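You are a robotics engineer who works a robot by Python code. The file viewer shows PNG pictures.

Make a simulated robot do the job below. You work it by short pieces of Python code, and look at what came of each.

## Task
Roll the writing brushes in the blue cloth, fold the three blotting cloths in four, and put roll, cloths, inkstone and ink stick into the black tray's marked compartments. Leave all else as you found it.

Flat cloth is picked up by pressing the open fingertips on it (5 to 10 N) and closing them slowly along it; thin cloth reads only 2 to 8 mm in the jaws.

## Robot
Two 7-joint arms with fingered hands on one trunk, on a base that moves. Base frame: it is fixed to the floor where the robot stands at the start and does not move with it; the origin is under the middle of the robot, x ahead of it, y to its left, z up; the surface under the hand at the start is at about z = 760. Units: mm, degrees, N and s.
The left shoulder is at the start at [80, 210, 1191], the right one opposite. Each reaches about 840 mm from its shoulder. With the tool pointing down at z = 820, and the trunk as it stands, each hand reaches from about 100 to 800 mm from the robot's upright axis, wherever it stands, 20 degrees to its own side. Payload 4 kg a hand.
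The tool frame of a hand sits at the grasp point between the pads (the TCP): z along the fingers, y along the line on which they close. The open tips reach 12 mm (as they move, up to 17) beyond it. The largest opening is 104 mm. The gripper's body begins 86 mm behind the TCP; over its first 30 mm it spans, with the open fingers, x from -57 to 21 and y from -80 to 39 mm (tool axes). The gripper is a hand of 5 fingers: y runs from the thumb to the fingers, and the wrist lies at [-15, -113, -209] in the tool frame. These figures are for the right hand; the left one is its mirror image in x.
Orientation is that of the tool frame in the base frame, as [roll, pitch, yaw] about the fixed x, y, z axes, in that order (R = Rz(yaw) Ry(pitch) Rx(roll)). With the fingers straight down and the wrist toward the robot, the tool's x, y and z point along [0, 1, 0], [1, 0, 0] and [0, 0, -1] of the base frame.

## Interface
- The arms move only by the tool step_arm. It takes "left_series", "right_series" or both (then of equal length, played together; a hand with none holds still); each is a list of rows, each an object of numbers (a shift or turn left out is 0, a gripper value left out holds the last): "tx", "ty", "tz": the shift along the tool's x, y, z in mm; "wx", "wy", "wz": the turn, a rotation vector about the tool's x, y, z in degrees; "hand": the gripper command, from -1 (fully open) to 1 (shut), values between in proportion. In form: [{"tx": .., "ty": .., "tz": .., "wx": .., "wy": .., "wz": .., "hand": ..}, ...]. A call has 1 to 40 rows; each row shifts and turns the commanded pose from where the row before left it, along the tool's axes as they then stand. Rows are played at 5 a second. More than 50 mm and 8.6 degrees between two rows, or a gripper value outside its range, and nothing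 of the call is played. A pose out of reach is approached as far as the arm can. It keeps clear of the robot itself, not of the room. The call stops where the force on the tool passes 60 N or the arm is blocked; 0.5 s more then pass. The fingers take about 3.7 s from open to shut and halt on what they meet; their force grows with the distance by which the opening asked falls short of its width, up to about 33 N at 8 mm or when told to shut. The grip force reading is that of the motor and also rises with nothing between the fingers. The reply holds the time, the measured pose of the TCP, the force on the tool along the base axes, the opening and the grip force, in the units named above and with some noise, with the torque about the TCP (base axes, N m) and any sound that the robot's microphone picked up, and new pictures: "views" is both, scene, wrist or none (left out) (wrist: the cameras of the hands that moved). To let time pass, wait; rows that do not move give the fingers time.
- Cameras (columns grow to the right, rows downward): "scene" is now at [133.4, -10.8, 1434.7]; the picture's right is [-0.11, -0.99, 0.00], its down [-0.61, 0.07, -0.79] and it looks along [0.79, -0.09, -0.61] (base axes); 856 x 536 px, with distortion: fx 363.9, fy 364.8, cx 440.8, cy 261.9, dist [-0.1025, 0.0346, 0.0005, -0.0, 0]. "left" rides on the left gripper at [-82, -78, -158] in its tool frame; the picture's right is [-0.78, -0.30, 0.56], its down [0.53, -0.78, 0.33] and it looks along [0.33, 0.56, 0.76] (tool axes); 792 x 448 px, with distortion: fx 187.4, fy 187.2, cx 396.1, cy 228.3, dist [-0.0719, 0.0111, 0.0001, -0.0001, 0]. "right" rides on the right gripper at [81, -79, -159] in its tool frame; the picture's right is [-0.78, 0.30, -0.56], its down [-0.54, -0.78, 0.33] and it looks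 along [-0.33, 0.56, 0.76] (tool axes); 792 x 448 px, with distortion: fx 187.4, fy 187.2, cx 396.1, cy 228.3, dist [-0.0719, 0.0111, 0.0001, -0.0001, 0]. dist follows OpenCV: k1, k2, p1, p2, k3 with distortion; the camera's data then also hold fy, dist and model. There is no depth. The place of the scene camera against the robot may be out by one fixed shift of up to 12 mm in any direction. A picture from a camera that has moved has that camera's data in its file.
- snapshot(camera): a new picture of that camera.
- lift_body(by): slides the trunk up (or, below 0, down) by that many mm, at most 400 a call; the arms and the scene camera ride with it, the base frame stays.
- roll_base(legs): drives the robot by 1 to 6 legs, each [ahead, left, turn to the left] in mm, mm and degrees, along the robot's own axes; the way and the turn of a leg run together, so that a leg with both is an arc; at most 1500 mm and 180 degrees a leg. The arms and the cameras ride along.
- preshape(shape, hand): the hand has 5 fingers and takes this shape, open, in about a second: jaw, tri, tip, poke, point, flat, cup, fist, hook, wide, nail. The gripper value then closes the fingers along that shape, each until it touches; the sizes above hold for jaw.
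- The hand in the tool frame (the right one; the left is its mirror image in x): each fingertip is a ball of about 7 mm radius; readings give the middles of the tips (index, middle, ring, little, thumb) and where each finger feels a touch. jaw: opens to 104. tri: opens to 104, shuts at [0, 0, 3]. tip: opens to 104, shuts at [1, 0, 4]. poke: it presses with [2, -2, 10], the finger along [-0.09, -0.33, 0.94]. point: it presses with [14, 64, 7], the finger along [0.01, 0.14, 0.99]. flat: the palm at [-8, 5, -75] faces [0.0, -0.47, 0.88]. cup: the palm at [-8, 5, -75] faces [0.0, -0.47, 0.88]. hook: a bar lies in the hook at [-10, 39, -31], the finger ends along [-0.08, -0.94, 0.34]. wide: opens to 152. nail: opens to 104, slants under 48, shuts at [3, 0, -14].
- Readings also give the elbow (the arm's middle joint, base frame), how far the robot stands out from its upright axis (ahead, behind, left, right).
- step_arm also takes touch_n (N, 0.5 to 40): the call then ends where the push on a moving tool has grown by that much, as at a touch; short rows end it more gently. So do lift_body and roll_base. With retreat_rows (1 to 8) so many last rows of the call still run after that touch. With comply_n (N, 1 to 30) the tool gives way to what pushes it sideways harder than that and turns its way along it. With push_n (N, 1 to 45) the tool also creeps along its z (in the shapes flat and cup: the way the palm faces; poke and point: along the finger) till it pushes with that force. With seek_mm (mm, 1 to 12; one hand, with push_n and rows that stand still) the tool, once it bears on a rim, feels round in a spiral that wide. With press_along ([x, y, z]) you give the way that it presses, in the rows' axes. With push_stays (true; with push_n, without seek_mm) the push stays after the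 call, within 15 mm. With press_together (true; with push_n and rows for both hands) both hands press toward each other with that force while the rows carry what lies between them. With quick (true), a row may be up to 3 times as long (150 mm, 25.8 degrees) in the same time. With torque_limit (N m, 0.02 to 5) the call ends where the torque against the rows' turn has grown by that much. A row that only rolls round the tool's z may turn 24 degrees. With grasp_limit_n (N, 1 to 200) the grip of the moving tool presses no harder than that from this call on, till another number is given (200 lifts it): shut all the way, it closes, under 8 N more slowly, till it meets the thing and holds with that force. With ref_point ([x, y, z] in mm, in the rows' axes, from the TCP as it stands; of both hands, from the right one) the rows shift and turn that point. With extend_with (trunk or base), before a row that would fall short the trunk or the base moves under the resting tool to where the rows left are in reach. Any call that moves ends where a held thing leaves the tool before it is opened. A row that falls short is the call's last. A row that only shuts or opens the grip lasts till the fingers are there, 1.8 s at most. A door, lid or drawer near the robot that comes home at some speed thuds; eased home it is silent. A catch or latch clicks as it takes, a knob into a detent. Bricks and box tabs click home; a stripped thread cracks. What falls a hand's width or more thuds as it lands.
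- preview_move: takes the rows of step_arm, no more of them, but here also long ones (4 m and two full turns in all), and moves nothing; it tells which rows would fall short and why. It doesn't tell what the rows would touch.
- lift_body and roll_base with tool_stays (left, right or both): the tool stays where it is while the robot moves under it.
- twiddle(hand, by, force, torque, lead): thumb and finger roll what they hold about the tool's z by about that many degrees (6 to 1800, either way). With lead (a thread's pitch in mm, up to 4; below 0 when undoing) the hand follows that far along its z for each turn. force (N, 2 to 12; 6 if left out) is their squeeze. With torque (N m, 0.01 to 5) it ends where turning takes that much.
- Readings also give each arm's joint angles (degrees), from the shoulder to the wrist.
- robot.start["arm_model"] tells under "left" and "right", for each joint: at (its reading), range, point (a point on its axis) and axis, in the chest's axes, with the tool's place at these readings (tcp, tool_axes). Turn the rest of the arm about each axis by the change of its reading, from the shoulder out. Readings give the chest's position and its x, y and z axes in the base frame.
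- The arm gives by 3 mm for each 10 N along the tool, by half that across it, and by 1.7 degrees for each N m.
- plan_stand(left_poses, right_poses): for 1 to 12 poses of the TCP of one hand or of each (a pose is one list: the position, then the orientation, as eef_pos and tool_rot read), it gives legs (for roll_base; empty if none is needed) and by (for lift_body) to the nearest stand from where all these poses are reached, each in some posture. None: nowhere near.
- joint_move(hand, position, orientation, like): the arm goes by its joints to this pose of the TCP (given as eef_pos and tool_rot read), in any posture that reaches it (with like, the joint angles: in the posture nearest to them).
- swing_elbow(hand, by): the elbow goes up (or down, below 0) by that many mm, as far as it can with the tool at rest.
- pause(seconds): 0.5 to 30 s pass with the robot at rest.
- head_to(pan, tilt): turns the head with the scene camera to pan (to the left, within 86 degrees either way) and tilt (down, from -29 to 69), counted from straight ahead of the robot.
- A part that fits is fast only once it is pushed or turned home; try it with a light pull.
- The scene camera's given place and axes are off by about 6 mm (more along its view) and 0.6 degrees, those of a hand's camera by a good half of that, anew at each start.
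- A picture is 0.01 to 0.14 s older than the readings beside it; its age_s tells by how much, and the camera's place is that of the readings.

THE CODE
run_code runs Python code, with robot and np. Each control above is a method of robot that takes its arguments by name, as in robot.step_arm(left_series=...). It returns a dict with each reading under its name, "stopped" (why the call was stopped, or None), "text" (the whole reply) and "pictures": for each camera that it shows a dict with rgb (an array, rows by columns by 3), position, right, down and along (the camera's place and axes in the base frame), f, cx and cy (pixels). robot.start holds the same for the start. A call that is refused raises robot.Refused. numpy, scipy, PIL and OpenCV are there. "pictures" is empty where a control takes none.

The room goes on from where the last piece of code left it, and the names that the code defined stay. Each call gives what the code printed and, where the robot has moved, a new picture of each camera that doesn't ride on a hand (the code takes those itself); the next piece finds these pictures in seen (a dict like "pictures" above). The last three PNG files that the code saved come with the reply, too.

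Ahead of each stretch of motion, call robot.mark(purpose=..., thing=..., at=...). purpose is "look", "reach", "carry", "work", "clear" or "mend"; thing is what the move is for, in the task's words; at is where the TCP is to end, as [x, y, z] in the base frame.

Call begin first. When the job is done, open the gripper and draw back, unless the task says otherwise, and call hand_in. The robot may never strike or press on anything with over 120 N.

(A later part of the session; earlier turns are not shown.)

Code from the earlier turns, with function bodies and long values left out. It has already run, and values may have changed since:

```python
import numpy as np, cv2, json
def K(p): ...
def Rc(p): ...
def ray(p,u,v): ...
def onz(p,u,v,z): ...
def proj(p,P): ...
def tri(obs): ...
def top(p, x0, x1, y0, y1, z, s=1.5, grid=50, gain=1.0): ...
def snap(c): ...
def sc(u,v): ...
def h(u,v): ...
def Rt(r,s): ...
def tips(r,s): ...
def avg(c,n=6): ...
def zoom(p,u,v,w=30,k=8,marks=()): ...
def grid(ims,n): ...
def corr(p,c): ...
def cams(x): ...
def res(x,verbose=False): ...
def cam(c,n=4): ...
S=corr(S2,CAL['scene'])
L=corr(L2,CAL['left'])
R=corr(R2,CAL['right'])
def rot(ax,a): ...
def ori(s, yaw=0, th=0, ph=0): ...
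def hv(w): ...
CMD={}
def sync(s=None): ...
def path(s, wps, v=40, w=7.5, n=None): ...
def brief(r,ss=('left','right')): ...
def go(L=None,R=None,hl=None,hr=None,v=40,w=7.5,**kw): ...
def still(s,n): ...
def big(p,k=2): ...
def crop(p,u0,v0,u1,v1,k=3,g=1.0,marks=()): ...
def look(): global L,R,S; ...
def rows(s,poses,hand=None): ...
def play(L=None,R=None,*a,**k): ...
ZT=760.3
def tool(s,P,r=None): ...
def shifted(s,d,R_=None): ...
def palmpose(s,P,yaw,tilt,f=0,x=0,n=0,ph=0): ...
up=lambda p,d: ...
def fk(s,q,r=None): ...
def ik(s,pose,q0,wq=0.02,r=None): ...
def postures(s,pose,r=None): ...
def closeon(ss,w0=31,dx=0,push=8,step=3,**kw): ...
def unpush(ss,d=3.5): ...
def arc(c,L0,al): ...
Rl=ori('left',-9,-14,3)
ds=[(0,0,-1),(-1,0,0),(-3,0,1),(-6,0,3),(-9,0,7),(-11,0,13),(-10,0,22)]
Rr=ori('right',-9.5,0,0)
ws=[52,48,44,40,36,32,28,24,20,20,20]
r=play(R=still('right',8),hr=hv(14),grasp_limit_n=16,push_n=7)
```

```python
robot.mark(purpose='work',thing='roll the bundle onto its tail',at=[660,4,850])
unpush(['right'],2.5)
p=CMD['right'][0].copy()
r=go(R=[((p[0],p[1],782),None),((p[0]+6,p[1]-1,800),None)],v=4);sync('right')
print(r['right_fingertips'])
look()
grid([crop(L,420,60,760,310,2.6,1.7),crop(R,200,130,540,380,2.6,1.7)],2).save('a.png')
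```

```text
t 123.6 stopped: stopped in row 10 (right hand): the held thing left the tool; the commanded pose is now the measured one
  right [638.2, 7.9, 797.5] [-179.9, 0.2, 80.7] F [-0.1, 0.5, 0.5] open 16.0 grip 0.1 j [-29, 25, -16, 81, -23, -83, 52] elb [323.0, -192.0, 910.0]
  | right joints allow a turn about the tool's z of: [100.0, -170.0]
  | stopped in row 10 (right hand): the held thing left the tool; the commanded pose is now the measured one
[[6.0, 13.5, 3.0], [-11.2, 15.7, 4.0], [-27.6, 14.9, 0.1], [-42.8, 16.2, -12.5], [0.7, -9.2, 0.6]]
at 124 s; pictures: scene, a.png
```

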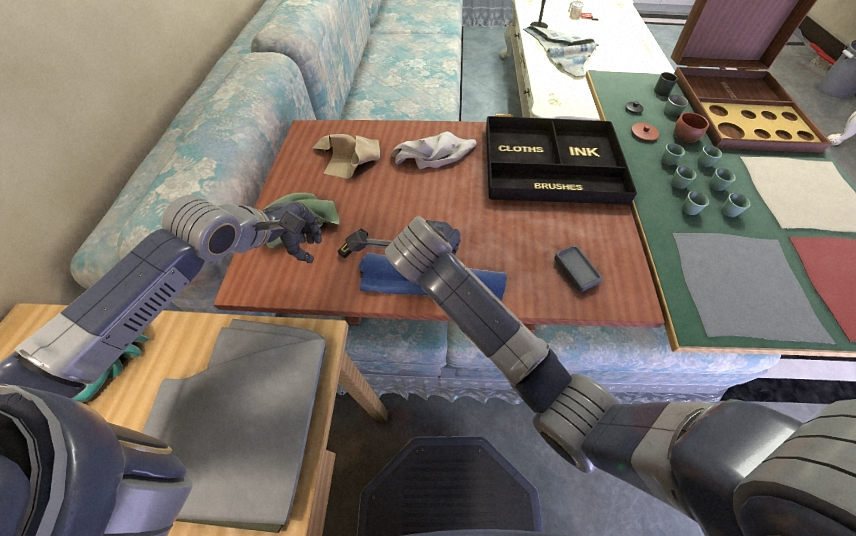

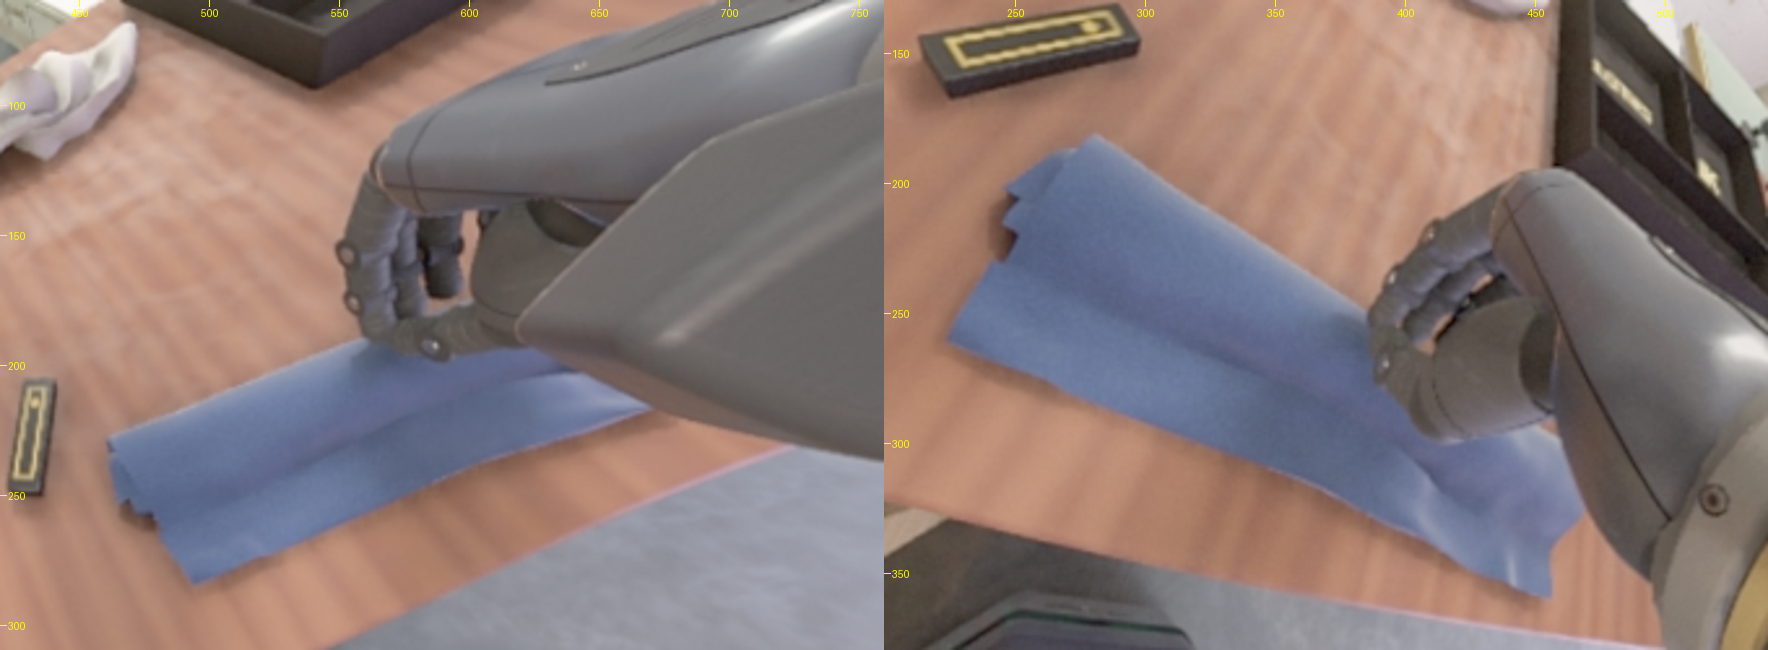

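```python
robot.mark(purpose='reach',thing='top of the bundle, to roll it',at=[560,-75,730])
r=go([((615,170,845),ori('left',-15,-6,4)),((590,112,828),ori('left',-27,-10,0))],[((630,-15,822),None),((558,-85,828),ori('right',11,-10,0))],hl=-1,hr=-1,v=16,w=5)
for s in('left','right'): ST=robot.preshape(shape='flat',hand=s)
sync();look()
grid([top(L,520,720,-180,180,ZT+10,2.4,gain=1.5,grid=20),top(R,520,720,-180,180,ZT+10,2.4,gain=1.5,grid=20)],2).save('a.png')
```

```text
t 126.3 stopped: None
  left [589.6, 111.2, 828.3] [169.9, -0.1, 62.9] F [0.4, 0.4, -0.4] open 102.8 grip 0.0 j [76, 51, -112, 113, 27, -45, 27] elb [262.0, 416.0, 1008.0]
  right [557.9, -85.5, 827.8] [170.1, 0.0, 100.9] F [-0.1, 1.1, 0.5] open 97.0 grip 0.1 j [-17, -7, -12, 116, -16, -65, 18] elb [172.0, -260.0, 894.0]
  | left joints allow a turn about the tool's z of: [30.0, -100.0]
  | right joints allow a turn about the tool's z of: [80.0, -250.0]
at 128 s; pictures: scene, a.png
```

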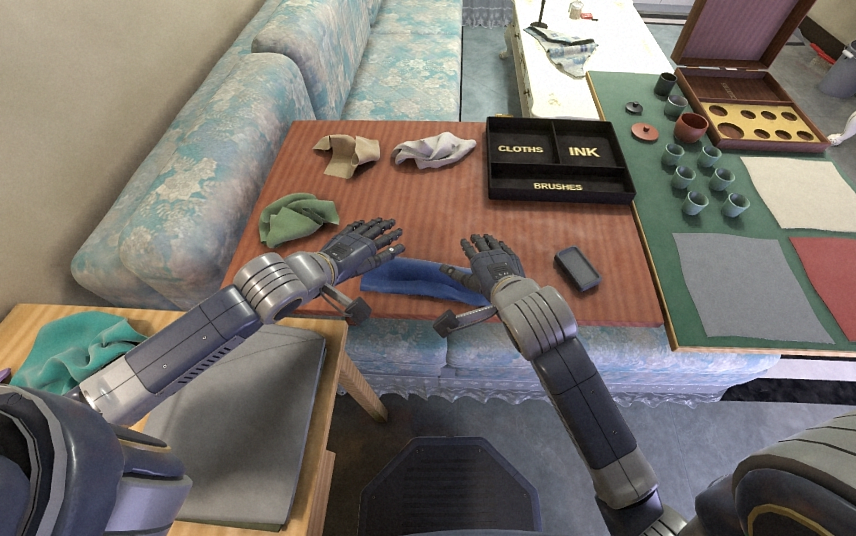

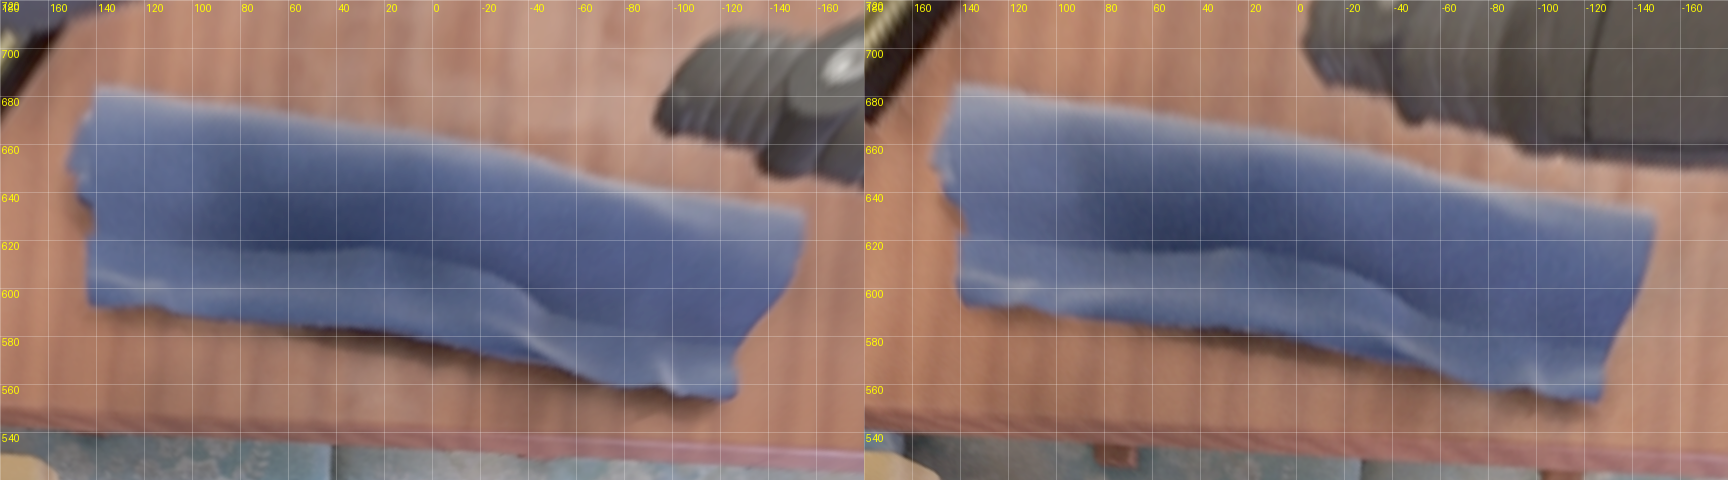

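```python
Ls=palmpose('left',(653,72,784),-29,6,103,0,7);Rs=palmpose('right',(630,-62,784),11,6,103,0,7)
r=go([up(Ls,20),Ls],[up(Rs,20),Rs],v=16,w=4,prev=True)
assert r['text'].startswith('every')
r=go([up(Ls,20),Ls],[up(Rs,20),Rs],v=16,w=4);sync()
robot.mark(purpose='work',thing='roll the brushes in the blue cloth',at=[620,-85,725])
r=play([shifted('left',(0,0,-3))]*8,[shifted('right',(0,0,-3))]*8,push_n=6)
print(tips(r,'left').round().tolist(),tips(r,'right').round().tolist())
dv=np.array([np.cos(np.radians(7)),-np.sin(np.radians(7)),0])
ds=np.linspace(5,64,12)
r=play([shifted('left',dv*d) for d in ds],[shifted('right',dv*d*1.05) for d in ds],push_n=5)
print(tips(r,'left').round().tolist(),tips(r,'right').round().tolist())
look()
grid([crop(L,260,60,600,300,2.5,1.5),crop(R,200,60,540,300,2.5,1.5)],2).save('a.png')
top(S,560,780,-200,200,ZT+10,3,gain=1.4).save('b.png')
```

```text
every row is in reach
left fingertips at the last pose, as now bent (base frame): [[644.0, 54.0, 784.0], [666.0, 68.0, 788.0], [669.0, 92.0, 789.0], [656.0, 123.0, 791.0], [593.0, 51.0, 795.0]]
right fingertips at the last pose, as now bent (base frame): [[626.0, -43.0, 783.0], [640.0, -61.0, 783.0], [636.0, -84.0, 787.0], [615.0, -110.0, 786.0], [573.0, -15.0, 793.0]]
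t 130.2 stopped: None
  left [580.3, 102.1, 730.3] [157.9, 0.1, 61.0] F [1.3, 0.3, 1.2] open 0.0 grip 0.1 j [95, 38, -132, 96, 8, -13, 23] elb [192.0, 375.0, 964.0]
  right [551.7, -69.3, 730.5] [157.6, 0.0, 101.3] F [0.0, 0.9, 2.1] open 0.0 grip 0.0 j [-14, -18, -17, 98, -44, -28, 45] elb [115.0, -273.0, 911.0]
  | left joints allow a turn about the tool's z of: [290.0, -10.0]
  | right joints allow a turn about the tool's z of: [140.0, -190.0]
t 132.2 stopped: None
  left [579.9, 102.4, 721.7] [158.2, -0.1, 61.1] F [2.9, 0.2, 3.9] open 0.0 grip 0.1 j [95, 38, -132, 95, 8, -12, 23] elb [191.9, 371.0, 961.0]
  right [551.2, -69.5, 720.8] [157.6, 0.1, 101.3] F [0.6, 1.0, 2.1] open 96.0 grip 0.0 j [-13, -18, -18, 96, -46, -26, 48] elb [115.0, -271.0, 911.0]
  | left_mean force: [1.94, 0.31, 2.63]
  | right_mean force: [0.52, 1.05, 2.14]
  | left joints allow a turn about the tool's z of: [290.0, -10.0]
  | right joints allow a turn about the tool's z of: [130.0, -80.0]
[[645.0, 52.0, 782.0], [665.0, 67.0, 780.0], [668.0, 91.0, 781.0], [655.0, 122.0, 783.0], [592.0, 50.0, 787.0]] [[628.0, -42.0, 782.0], [642.0, -62.0, 780.0], [636.0, -86.0, 781.0], [616.0, -112.0, 783.0], [576.0, -23.0, 786.0]]
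t 135.1 stopped: None
  left [643.0, 94.9, 714.4] [157.5, 0.4, 61.0] F [0.4, 1.2, 5.1] open 96.0 grip 0.0 j [74, 37, -117, 84, 14, -10, 24] elb [256.0, 366.0, 957.0]
  right [616.5, -77.2, 714.2] [157.2, -0.2, 101.4] F [0.4, 0.8, 7.1] open 0.0 grip 0.0 j [-14, -8, -12, 87, -33, -24, 36] elb [167.0, -259.0, 895.0]
  | left joints allow a turn about the tool's z of: [290.0, -110.0]
  | right joints allow a turn about the tool's z of: [150.0, 0.0]
[[706.0, 46.0, 772.0], [728.0, 61.0, 772.0], [730.0, 84.0, 774.0], [718.0, 116.0, 776.0], [654.0, 43.0, 781.0]] [[693.0, -51.0, 773.0], [707.0, -70.0, 774.0], [701.0, -94.0, 774.0], [682.0, -120.0, 777.0], [643.0, -31.0, 781.0]]
at 136 s; pictures: scene, a.png, b.png
```

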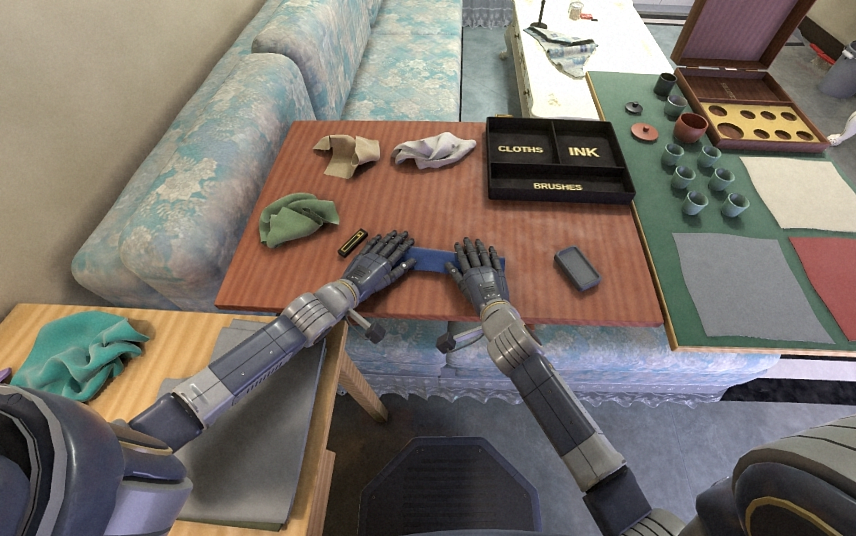

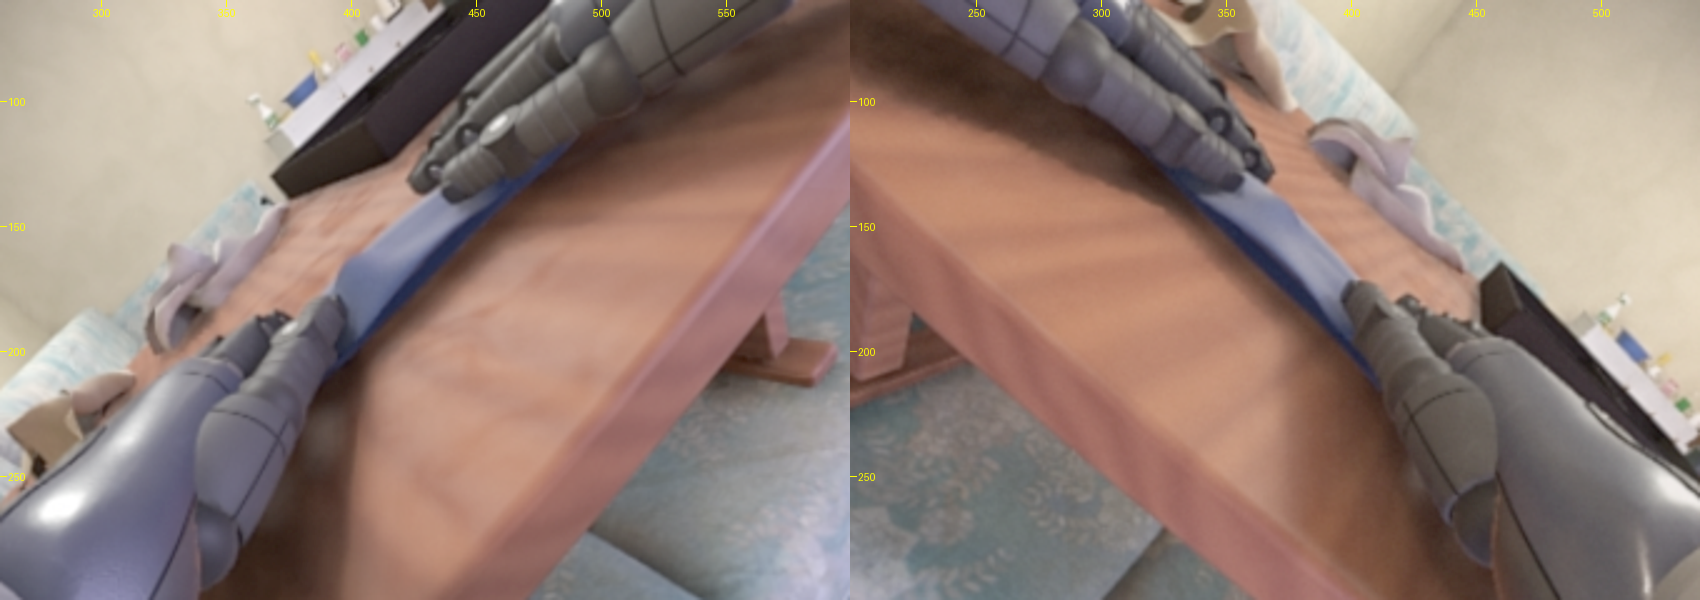

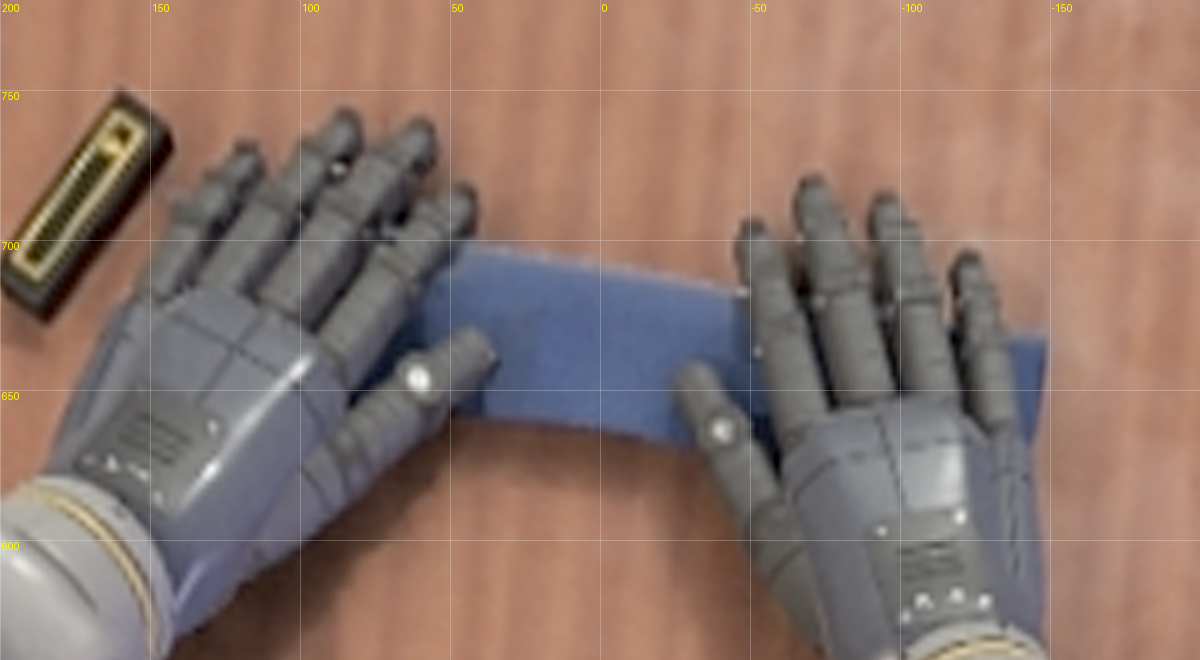

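```python
unpush(['left','right'],2)
r=play([shifted('left',(0,0,d)) for d in(5,11,17,20,20)],[shifted('right',(0,0,d)) for d in(5,11,17,20,20)]);sync()
print(tips(r,'left').round().tolist(),tips(r,'right').round().tolist())
look()
grid([crop(L,260,60,600,300,2.5,1.5),crop(R,200,60,540,300,2.5,1.5)],2).save('a.png')
top(S,560,780,-200,200,ZT+10,3,gain=1.4).save('b.png')
```

```text
t 137.6 stopped: None
  left [643.2, 95.3, 732.7] [157.9, 0.1, 61.1] F [1.8, 0.4, 1.2] open 0.0 grip 0.0 j [75, 39, -116, 88, 14, -14, 24] elb [257.0, 373.0, 963.0]
  right [616.9, -77.9, 731.9] [157.7, 0.1, 101.4] F [1.2, 1.6, 2.9] open 96.0 grip 0.2 j [-15, -8, -11, 91, -29, -28, 32] elb [167.0, -259.0, 895.0]
  | left joints allow a turn about the tool's z of: [290.0, -120.0]
  | right joints allow a turn about the tool's z of: [210.0, 0.0]
[[708.0, 46.0, 793.0], [728.0, 61.0, 790.0], [730.0, 84.0, 792.0], [719.0, 116.0, 794.0], [653.0, 44.0, 798.0]] [[692.0, -51.0, 791.0], [708.0, -70.0, 790.0], [702.0, -94.0, 791.0], [683.0, -120.0, 794.0], [643.0, -32.0, 797.0]]
at 138 s; pictures: scene, a.png, b.png
```

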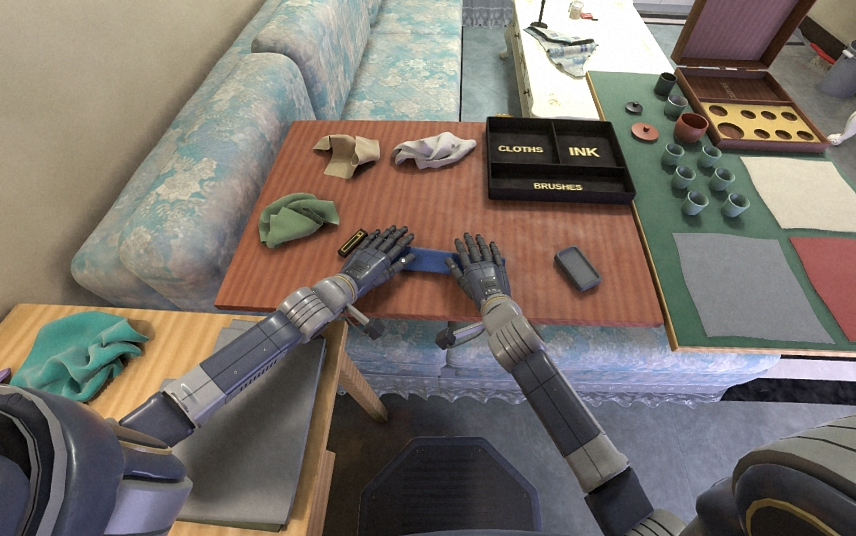

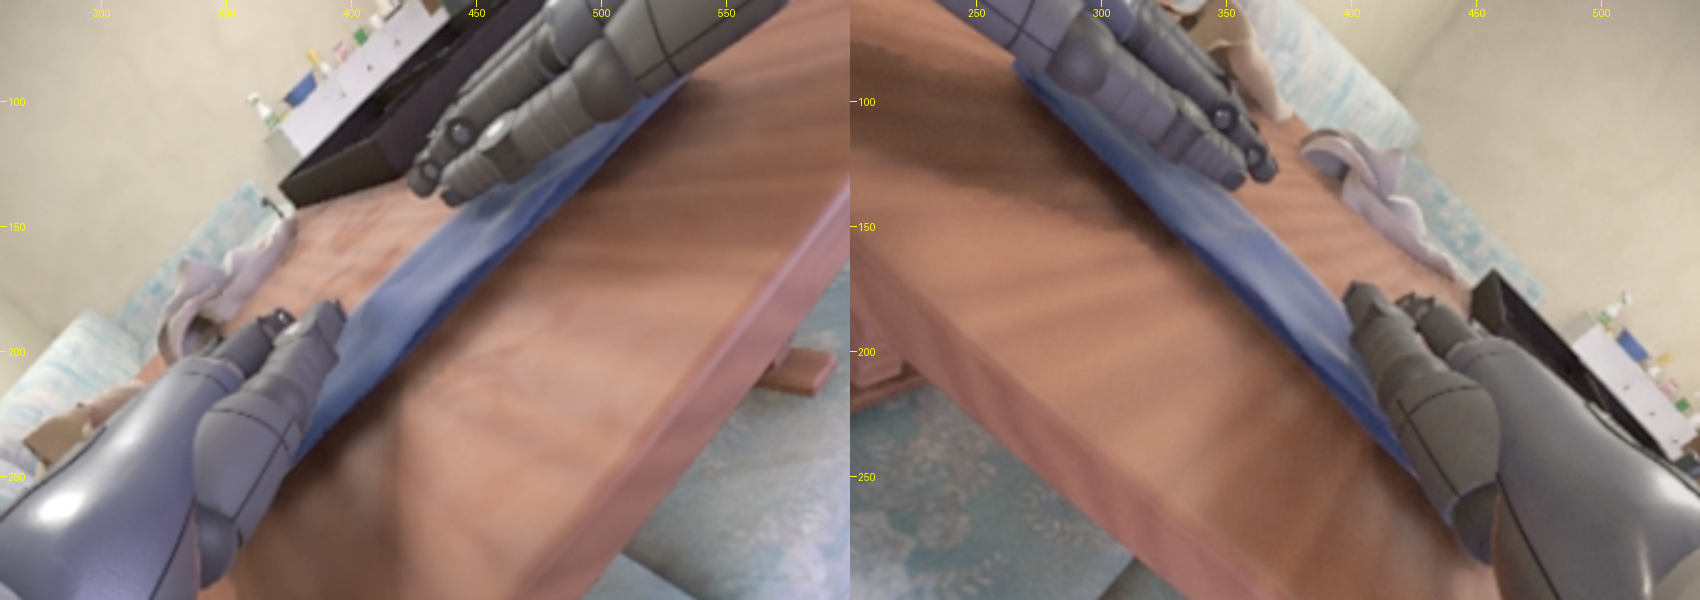

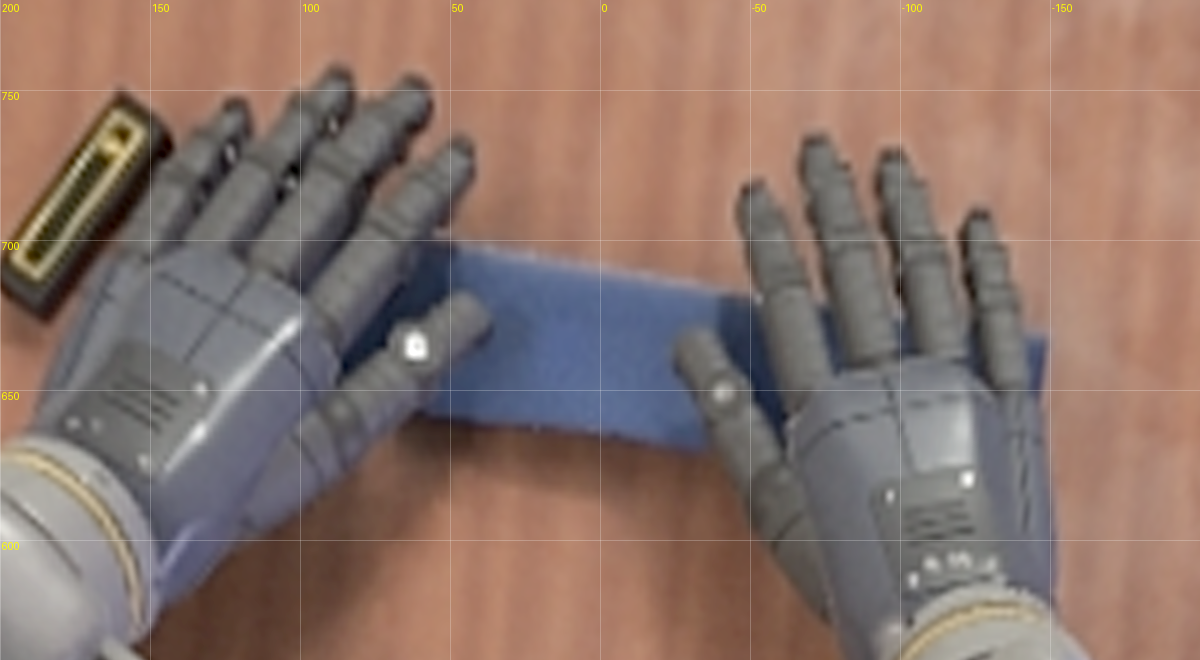

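```python
Ls=palmpose('left',(676,72,782),-29,3,72,0,7);Rs=palmpose('right',(655,-67,782),11,3,72,0,7)
r=go([Ls],[Rs],v=5,w=2);sync()
r=play([shifted('left',(0,0,-3))]*6,[shifted('right',(0,0,-3))]*6,push_n=6)
print(tips(r,'left').round().tolist(),tips(r,'right').round().tolist())
ds=np.linspace(5,84,14)
r=play([shifted('left',dv*d) for d in ds],[shifted('right',dv*d*1.06) for d in ds],push_n=5)
print(tips(r,'left').round().tolist(),tips(r,'right').round().tolist())
look()
grid([crop(L,260,60,600,300,2.5,1.5),crop(R,200,60,540,300,2.5,1.5)],2).save('a.png')
top(S,620,860,-200,200,ZT+10,3,gain=1.4).save('b.png')
```

```text
t 138.9 stopped: None
  left [633.0, 86.8, 722.4] [155.2, 0.0, 61.1] F [1.9, 0.1, 2.0] open 0.0 grip 0.0 j [81, 34, -120, 87, 10, -10, 22] elb [235.0, 357.0, 948.0]
  right [609.1, -67.3, 723.4] [154.8, 0.1, 101.1] F [1.6, 0.8, 1.3] open 96.0 grip 0.0 j [-13, -9, -15, 89, -43, -24, 46] elb [159.0, -261.0, 897.0]
  | left joints allow a turn about the tool's z of: [290.0, -20.0]
  | right joints allow a turn about the tool's z of: [260.0, 0.0]
t 140.5 stopped: None
  left [632.9, 86.7, 714.3] [155.2, 0.0, 61.1] F [2.8, 0.1, 1.9] open 0.0 grip 0.0 j [80, 34, -120, 85, 10, -8, 22] elb [234.0, 354.0, 945.0]
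  right [609.6, -68.1, 714.2] [154.8, 0.1, 101.0] F [1.2, 1.6, 1.5] open 96.0 grip 0.1 j [-12, -9, -16, 87, -45, -23, 49] elb [160.0, -260.0, 897.0]
  | left_mean force: [2.17, 0.38, 1.62]
  | right_mean force: [1.85, 0.94, 1.72]
  | left joints allow a turn about the tool's z of: [290.0, -20.0]
  | right joints allow a turn about the tool's z of: [260.0, 0.0]
[[695.0, 39.0, 778.0], [715.0, 54.0, 776.0], [718.0, 77.0, 777.0], [706.0, 109.0, 778.0], [640.0, 37.0, 781.0]] [[682.0, -42.0, 777.0], [698.0, -62.0, 777.0], [692.0, -85.0, 778.0], [673.0, -111.0, 779.0], [632.0, -23.0, 780.0]]
t 143.8 stopped: None
  left [716.4, 76.0, 713.4] [154.2, 0.3, 60.9] F [1.2, -0.2, 8.2] open 0.0 grip 0.1 j [53, 38, -101, 69, 16, -5, 26] elb [321.0, 342.0, 957.0]
  right [697.5, -77.5, 713.1] [154.2, -0.5, 100.9] F [1.1, 2.0, 6.9] open 0.0 grip 0.1 j [-10, 6, -12, 74, -30, -19, 35] elb [234.0, -243.0, 890.0]
  | left joints allow a turn about the tool's z of: [300.0, -190.0]
  | right joints allow a turn about the tool's z of: [0.0, 0.0]
[[778.0, 29.0, 777.0], [798.0, 44.0, 776.0], [800.0, 67.0, 778.0], [789.0, 99.0, 778.0], [723.0, 27.0, 781.0]] [[770.0, -53.0, 777.0], [785.0, -72.0, 777.0], [779.0, -96.0, 777.0], [760.0, -121.0, 778.0], [721.0, -33.0, 780.0]]
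at 144 s; pictures: scene, a.png, b.png
```

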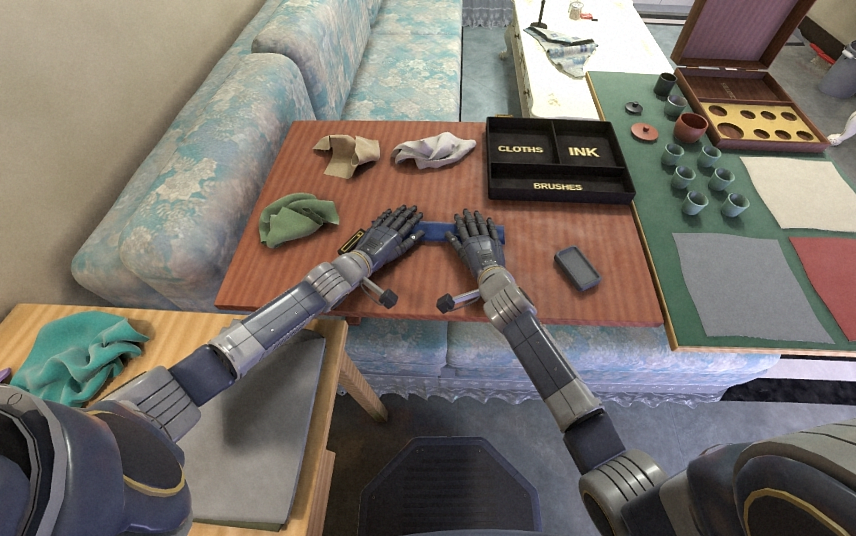

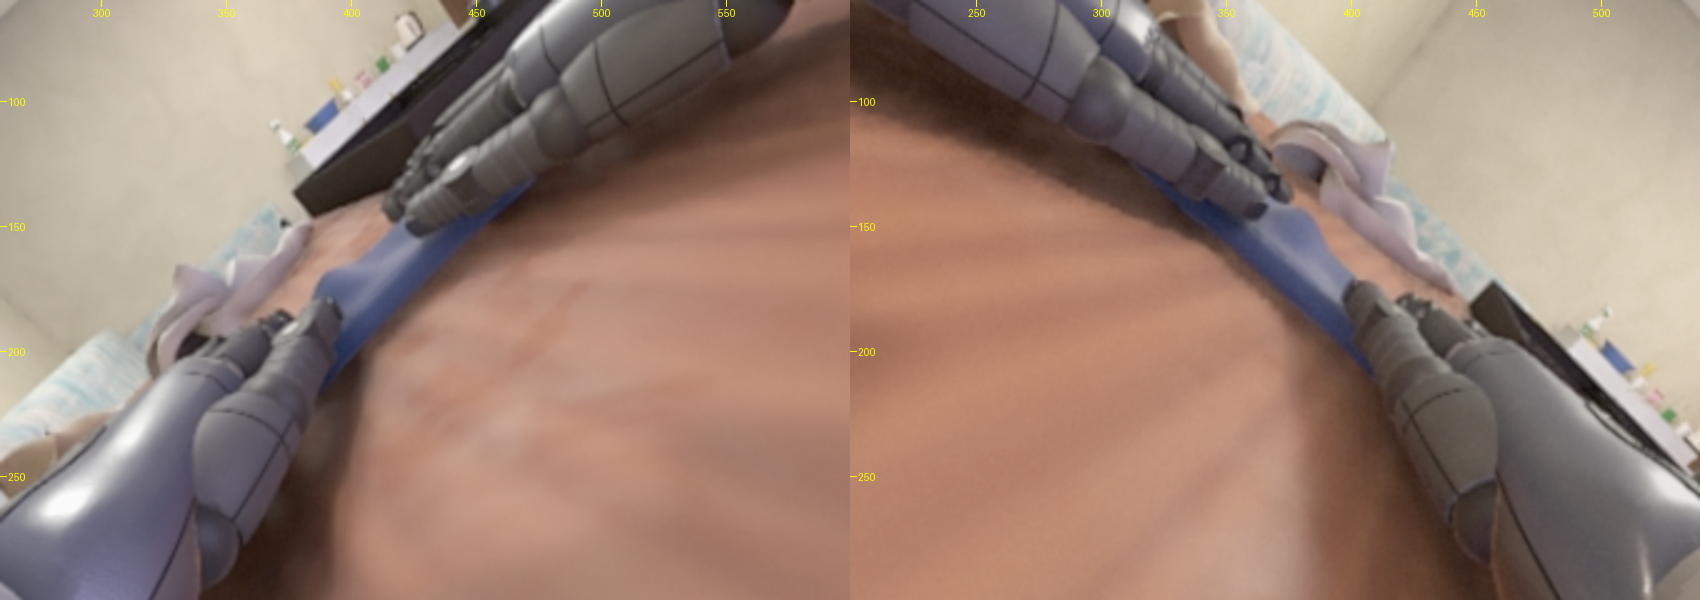

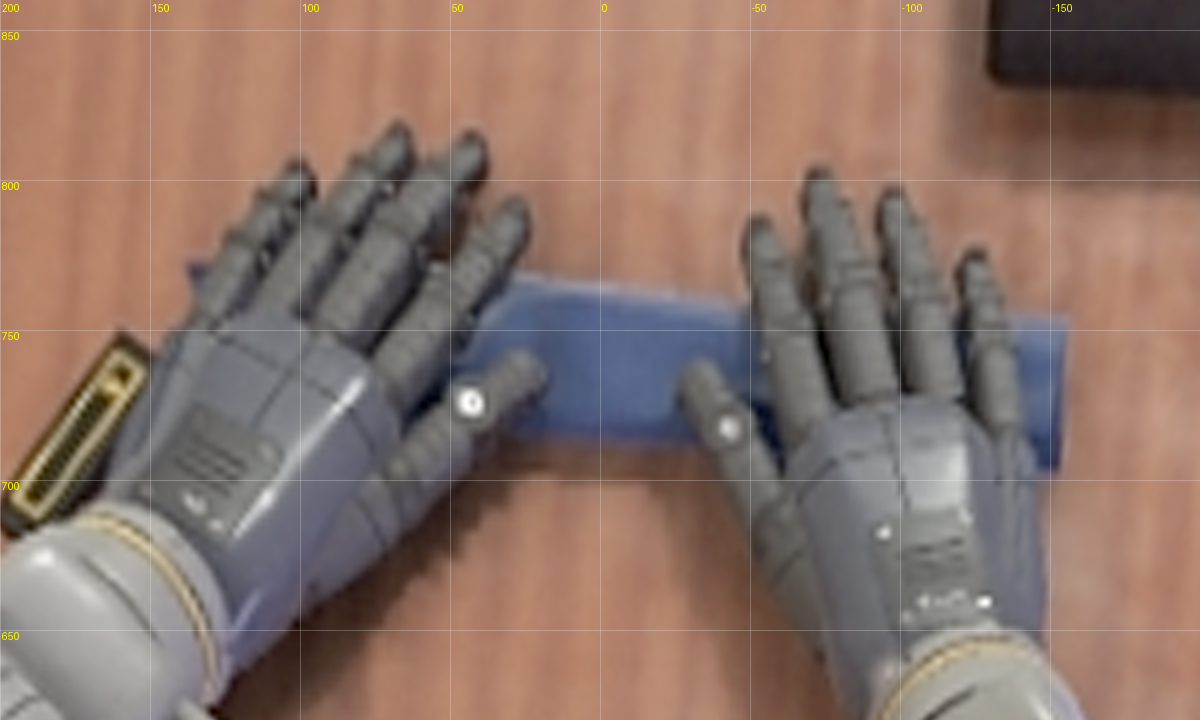

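```python
robot.mark(purpose='work',thing='draw the roll back for the next stroke',at=[690,-66,770])
unpush(['left','right'],2)
def tp(s,P,yaw,tilt,ph=0): return palmpose(s,P,yaw,tilt,114,3 if s=='left' else -3,0,ph)
Lw=[tp('left',(798,50,783),-26,12),tp('left',(792,62,776),-20,32),tp('left',(782,70,770),-16,48)]
Rw=[tp('right',(787,-72,783),13,12),tp('right',(783,-75,776),12,32),tp('right',(773,-80,770),10,48)]
Lw2=[tp('left',(698,75,770),-16,48)];Rw2=[tp('right',(689,-75,770),10,48)]
r=go(Lw+Lw2,Rw+Rw2,v=14,w=5,prev=True)
if r['text'].startswith('every'):
    r=go(Lw,Rw,v=20,w=5)
    print(tips(r,'left').round().tolist(),tips(r,'right').round().tolist())
    look()
    grid([crop(L,260,60,700,360,2.1,1.5),crop(R,100,60,540,360,2.1,1.5)],2).save('a.png')
    top(S,620,860,-200,200,ZT+10,3,gain=1.4).save('b.png')
```

```text
every row is in reach
left fingertips at the last pose, as now bent (base frame): [[685.0, 55.0, 775.0], [698.0, 76.0, 765.0], [698.0, 97.0, 773.0], [689.0, 124.0, 792.0], [650.0, 37.0, 809.0]]
right fingertips at the last pose, as now bent (base frame): [[678.0, -54.0, 776.0], [688.0, -75.0, 767.0], [685.0, -98.0, 774.0], [673.0, -123.0, 793.0], [643.0, -30.0, 809.0]]
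t 147.2 stopped: None
  left [677.0, 89.0, 784.6] [-159.7, -0.4, 73.9] F [0.3, 0.7, 0.7] open 96.0 grip 0.1 j [30, 63, -90, 73, 55, -68, 30] elb [443.0, 332.0, 1052.0]
  right [665.1, -88.3, 784.5] [-159.6, 0.1, 99.9] F [0.5, -0.3, 1.4] open 0.0 grip 0.0 j [-10, 33, -13, 72, 4, -88, 12] elb [369.0, -220.0, 927.0]
  | left_touch: [-, [10.0, 109.0, -14.2], -, -, -]
  | right_touch: [-, [-10.2, 109.3, -14.6], -, -, -]
  | left joints allow a turn about the tool's z of: [80.0, -100.0]
  | right joints allow a turn about the tool's z of: [90.0, -90.0]
[[768.0, 50.0, 775.0], [783.0, 69.0, 766.0], [782.0, 93.0, 774.0], [772.0, 120.0, 793.0], [732.0, 32.0, 809.0]] [[760.0, -60.0, 774.0], [772.0, -79.0, 767.0], [769.0, -104.0, 774.0], [757.0, -127.0, 792.0], [725.0, -35.0, 808.0]]
at 147 s; pictures: scene, a.png, b.png
```

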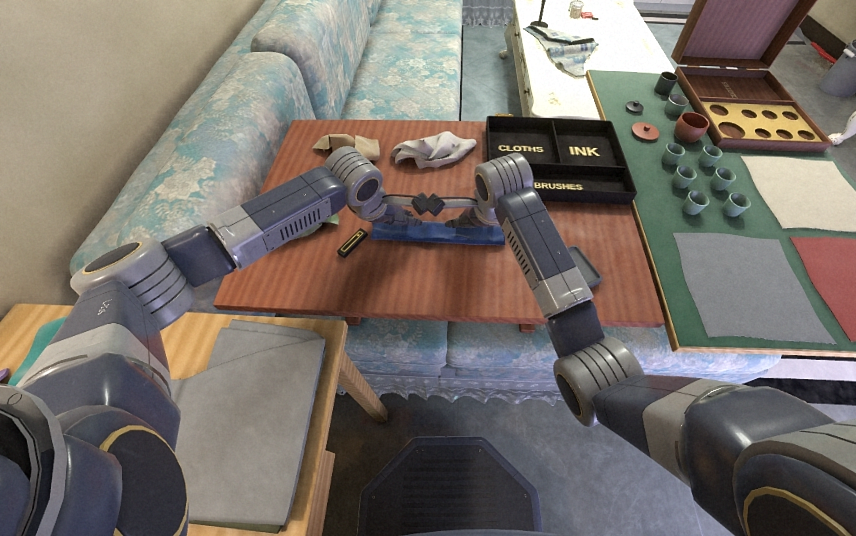

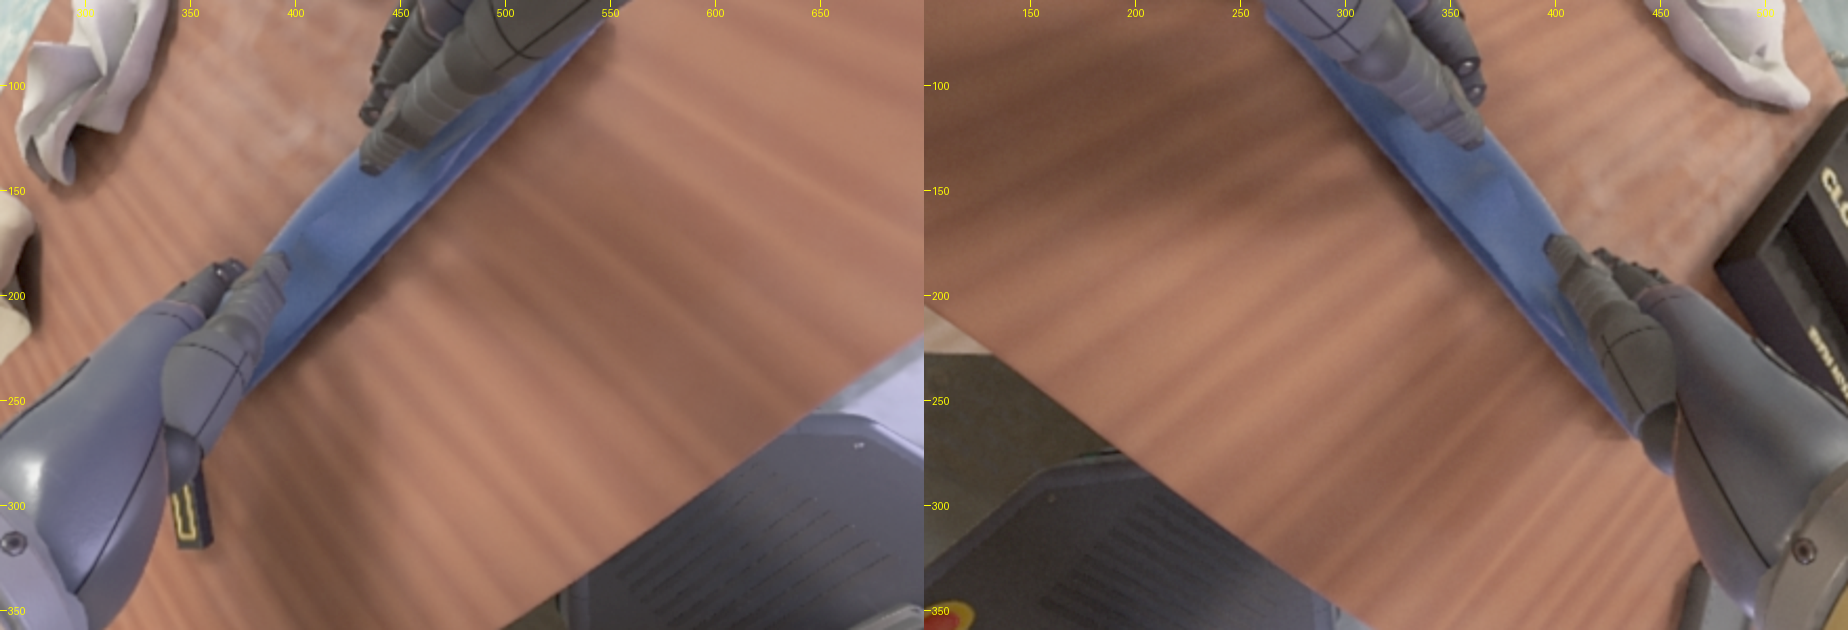

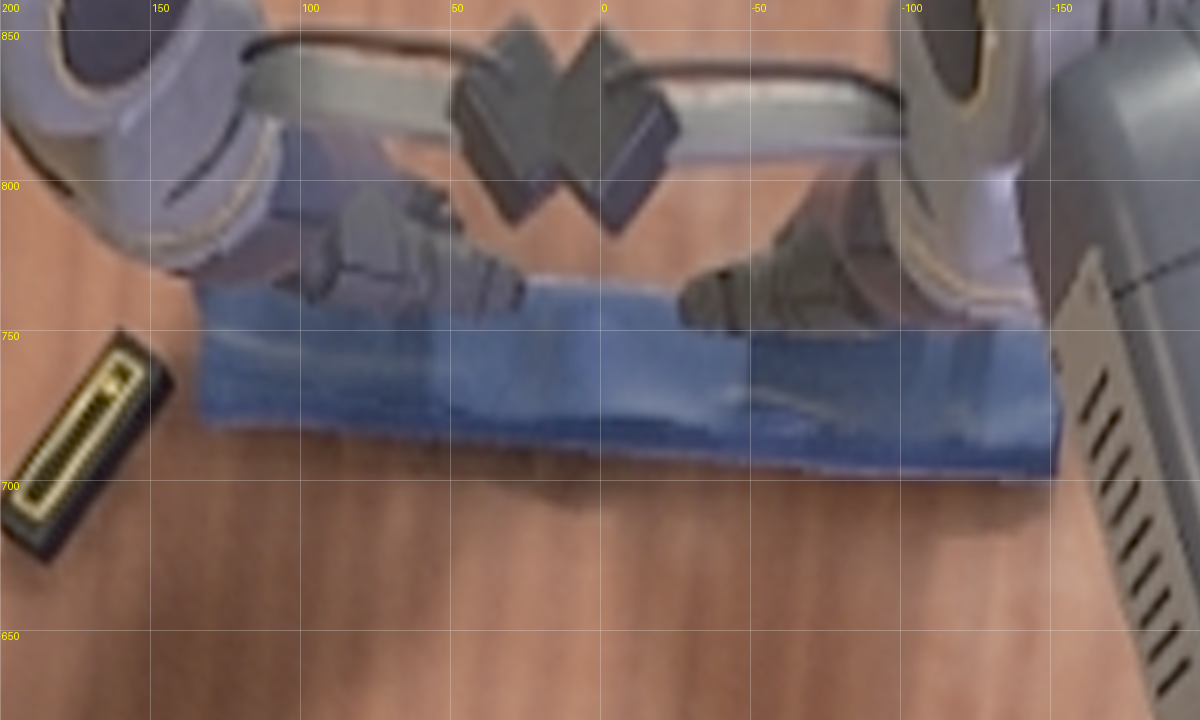

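```python
Lw=[tp('left',(784,80,772.5),-20,45),tp('left',(700,84,772.5),-22,42)]
Rw=[tp('right',(774,-90,772.5),15,45),tp('right',(690,-85,772.5),16,42)]
r=go(Lw,Rw,v=9,w=3);sync()
look()
top(S,580,820,-200,200,ZT+10,3,gain=1.4).save('b.png')
```

```text
t 150.9 stopped: None
  left [596.1, 114.6, 776.1] [-165.1, -0.4, 68.2] F [1.0, 0.3, 1.8] open 96.0 grip 0.1 j [51, 57, -101, 96, 44, -65, 32] elb [368.0, 388.0, 1030.0]
  right [582.8, -104.7, 775.7] [-165.3, 0.3, 105.7] F [0.7, 0.4, -0.5] open 96.0 grip 0.1 j [-7, 13, -15, 96, 1, -86, 6] elb [273.0, -240.0, 893.0]
  | left joints allow a turn about the tool's z of: [170.0, -160.0]
  | right joints allow a turn about the tool's z of: [170.0, -160.0]
at 151 s; pictures: scene, b.png
```

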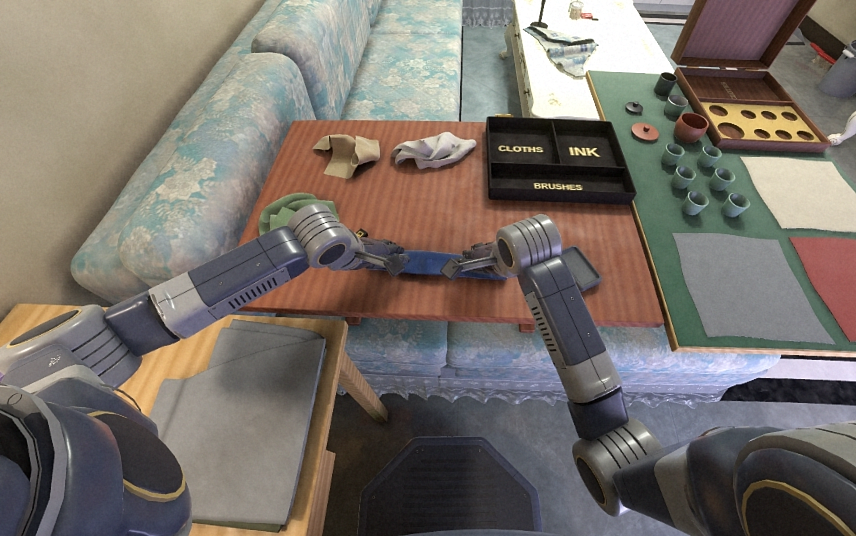

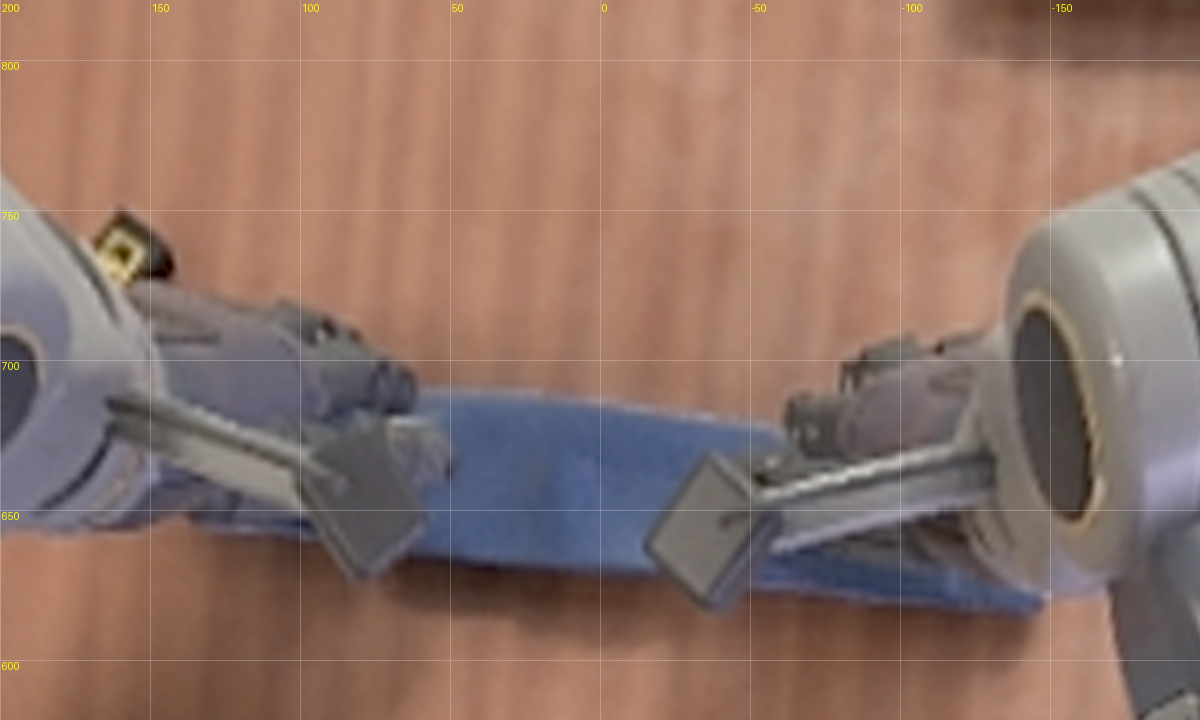

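```python
robot.mark(purpose='work',thing='roll the brushes in the blue cloth',at=[650,-80,725])
Ls=palmpose('left',(664,68,786),-25,7,104,0,7,4);Rs=palmpose('right',(653,-66,786),15,7,104,0,7,4)
r=go([tp('left',(703,82,785),-22,36),tp('left',(686,72,803),-24,18,2),Ls],[tp('right',(693,-83,785),16,36),tp('right',(676,-72,803),15,18,2),Rs],v=18,w=5);sync()
r=play([shifted('left',(0,0,-3))]*8,[shifted('right',(0,0,-3))]*8,push_n=7)
print(tips(r,'left').round().tolist(),tips(r,'right').round().tolist())
dv=np.array([np.cos(np.radians(5)),-np.sin(np.radians(5)),0])
ds=np.linspace(5,60,11)
r=play([shifted('left',dv*d) for d in ds],[shifted('right',dv*d) for d in ds],push_n=5)
print(tips(r,'left').round().tolist(),tips(r,'right').round().tolist())
look()
top(S,600,820,-200,200,ZT+10,3,gain=1.4).save('b.png')
```

```text
t 153.3 stopped: None
  left [587.3, 93.2, 734.4] [158.6, 4.0, 63.4] F [1.2, 0.1, 0.8] open 96.0 grip 0.0 j [90, 39, -130, 96, 6, -15, 32] elb [207.0, 377.0, 964.0]
  right [573.1, -77.6, 734.5] [158.8, -3.7, 106.5] F [-1.2, 0.5, 2.0] open 96.0 grip 0.1 j [-6, -16, -14, 98, -7, -24, 8] elb [123.0, -256.0, 906.0]
  | left joints allow a turn about the tool's z of: [290.0, -140.0]
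  | right joints allow a turn about the tool's z of: [150.0, -180.0]
t 155.4 stopped: None
  left [586.7, 92.9, 721.5] [158.0, 3.5, 63.3] F [1.7, 1.6, 5.2] open 96.0 grip 0.1 j [92, 37, -131, 94, 4, -12, 32] elb [201.0, 369.0, 957.0]
  right [571.3, -77.5, 722.1] [158.6, -3.6, 106.5] F [0.1, -0.4, 2.9] open 96.0 grip 0.2 j [-6, -16, -14, 96, -7, -22, 8] elb [122.0, -256.0, 907.0]
  | left_mean force: [1.41, 1.29, 2.72]
  | right_mean force: [-0.29, 0.14, 1.89]
  | left joints allow a turn about the tool's z of: [290.0, -10.0]
  | right joints allow a turn about the tool's z of: [50.0, -180.0]
[[654.0, 50.0, 781.0], [675.0, 65.0, 780.0], [677.0, 89.0, 779.0], [663.0, 120.0, 780.0], [601.0, 46.0, 789.0]] [[646.0, -47.0, 781.0], [664.0, -65.0, 779.0], [660.0, -89.0, 779.0], [643.0, -117.0, 780.0], [596.0, -33.0, 790.0]]
t 158.2 stopped: None
  left [645.2, 88.0, 714.3] [158.5, 3.7, 63.3] F [1.8, 0.9, 1.5] open 96.0 grip 0.0 j [72, 38, -116, 84, 10, -12, 32] elb [264.0, 365.0, 957.0]
  right [630.3, -82.5, 716.5] [158.7, -3.8, 106.6] F [1.1, 0.0, 4.0] open 96.0 grip 0.0 j [-8, -5, -10, 87, 1, -23, 2] elb [176.0, -250.0, 893.0]
  | left joints allow a turn about the tool's z of: [300.0, -110.0]
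  | right joints allow a turn about the tool's z of: [0.0, 0.0]
[[714.0, 44.0, 776.0], [733.0, 59.0, 770.0], [735.0, 84.0, 770.0], [722.0, 115.0, 772.0], [661.0, 41.0, 781.0]] [[705.0, -53.0, 772.0], [723.0, -71.0, 772.0], [719.0, -95.0, 772.0], [702.0, -122.0, 774.0], [655.0, -38.0, 784.0]]
at 159 s; pictures: scene, b.png
```

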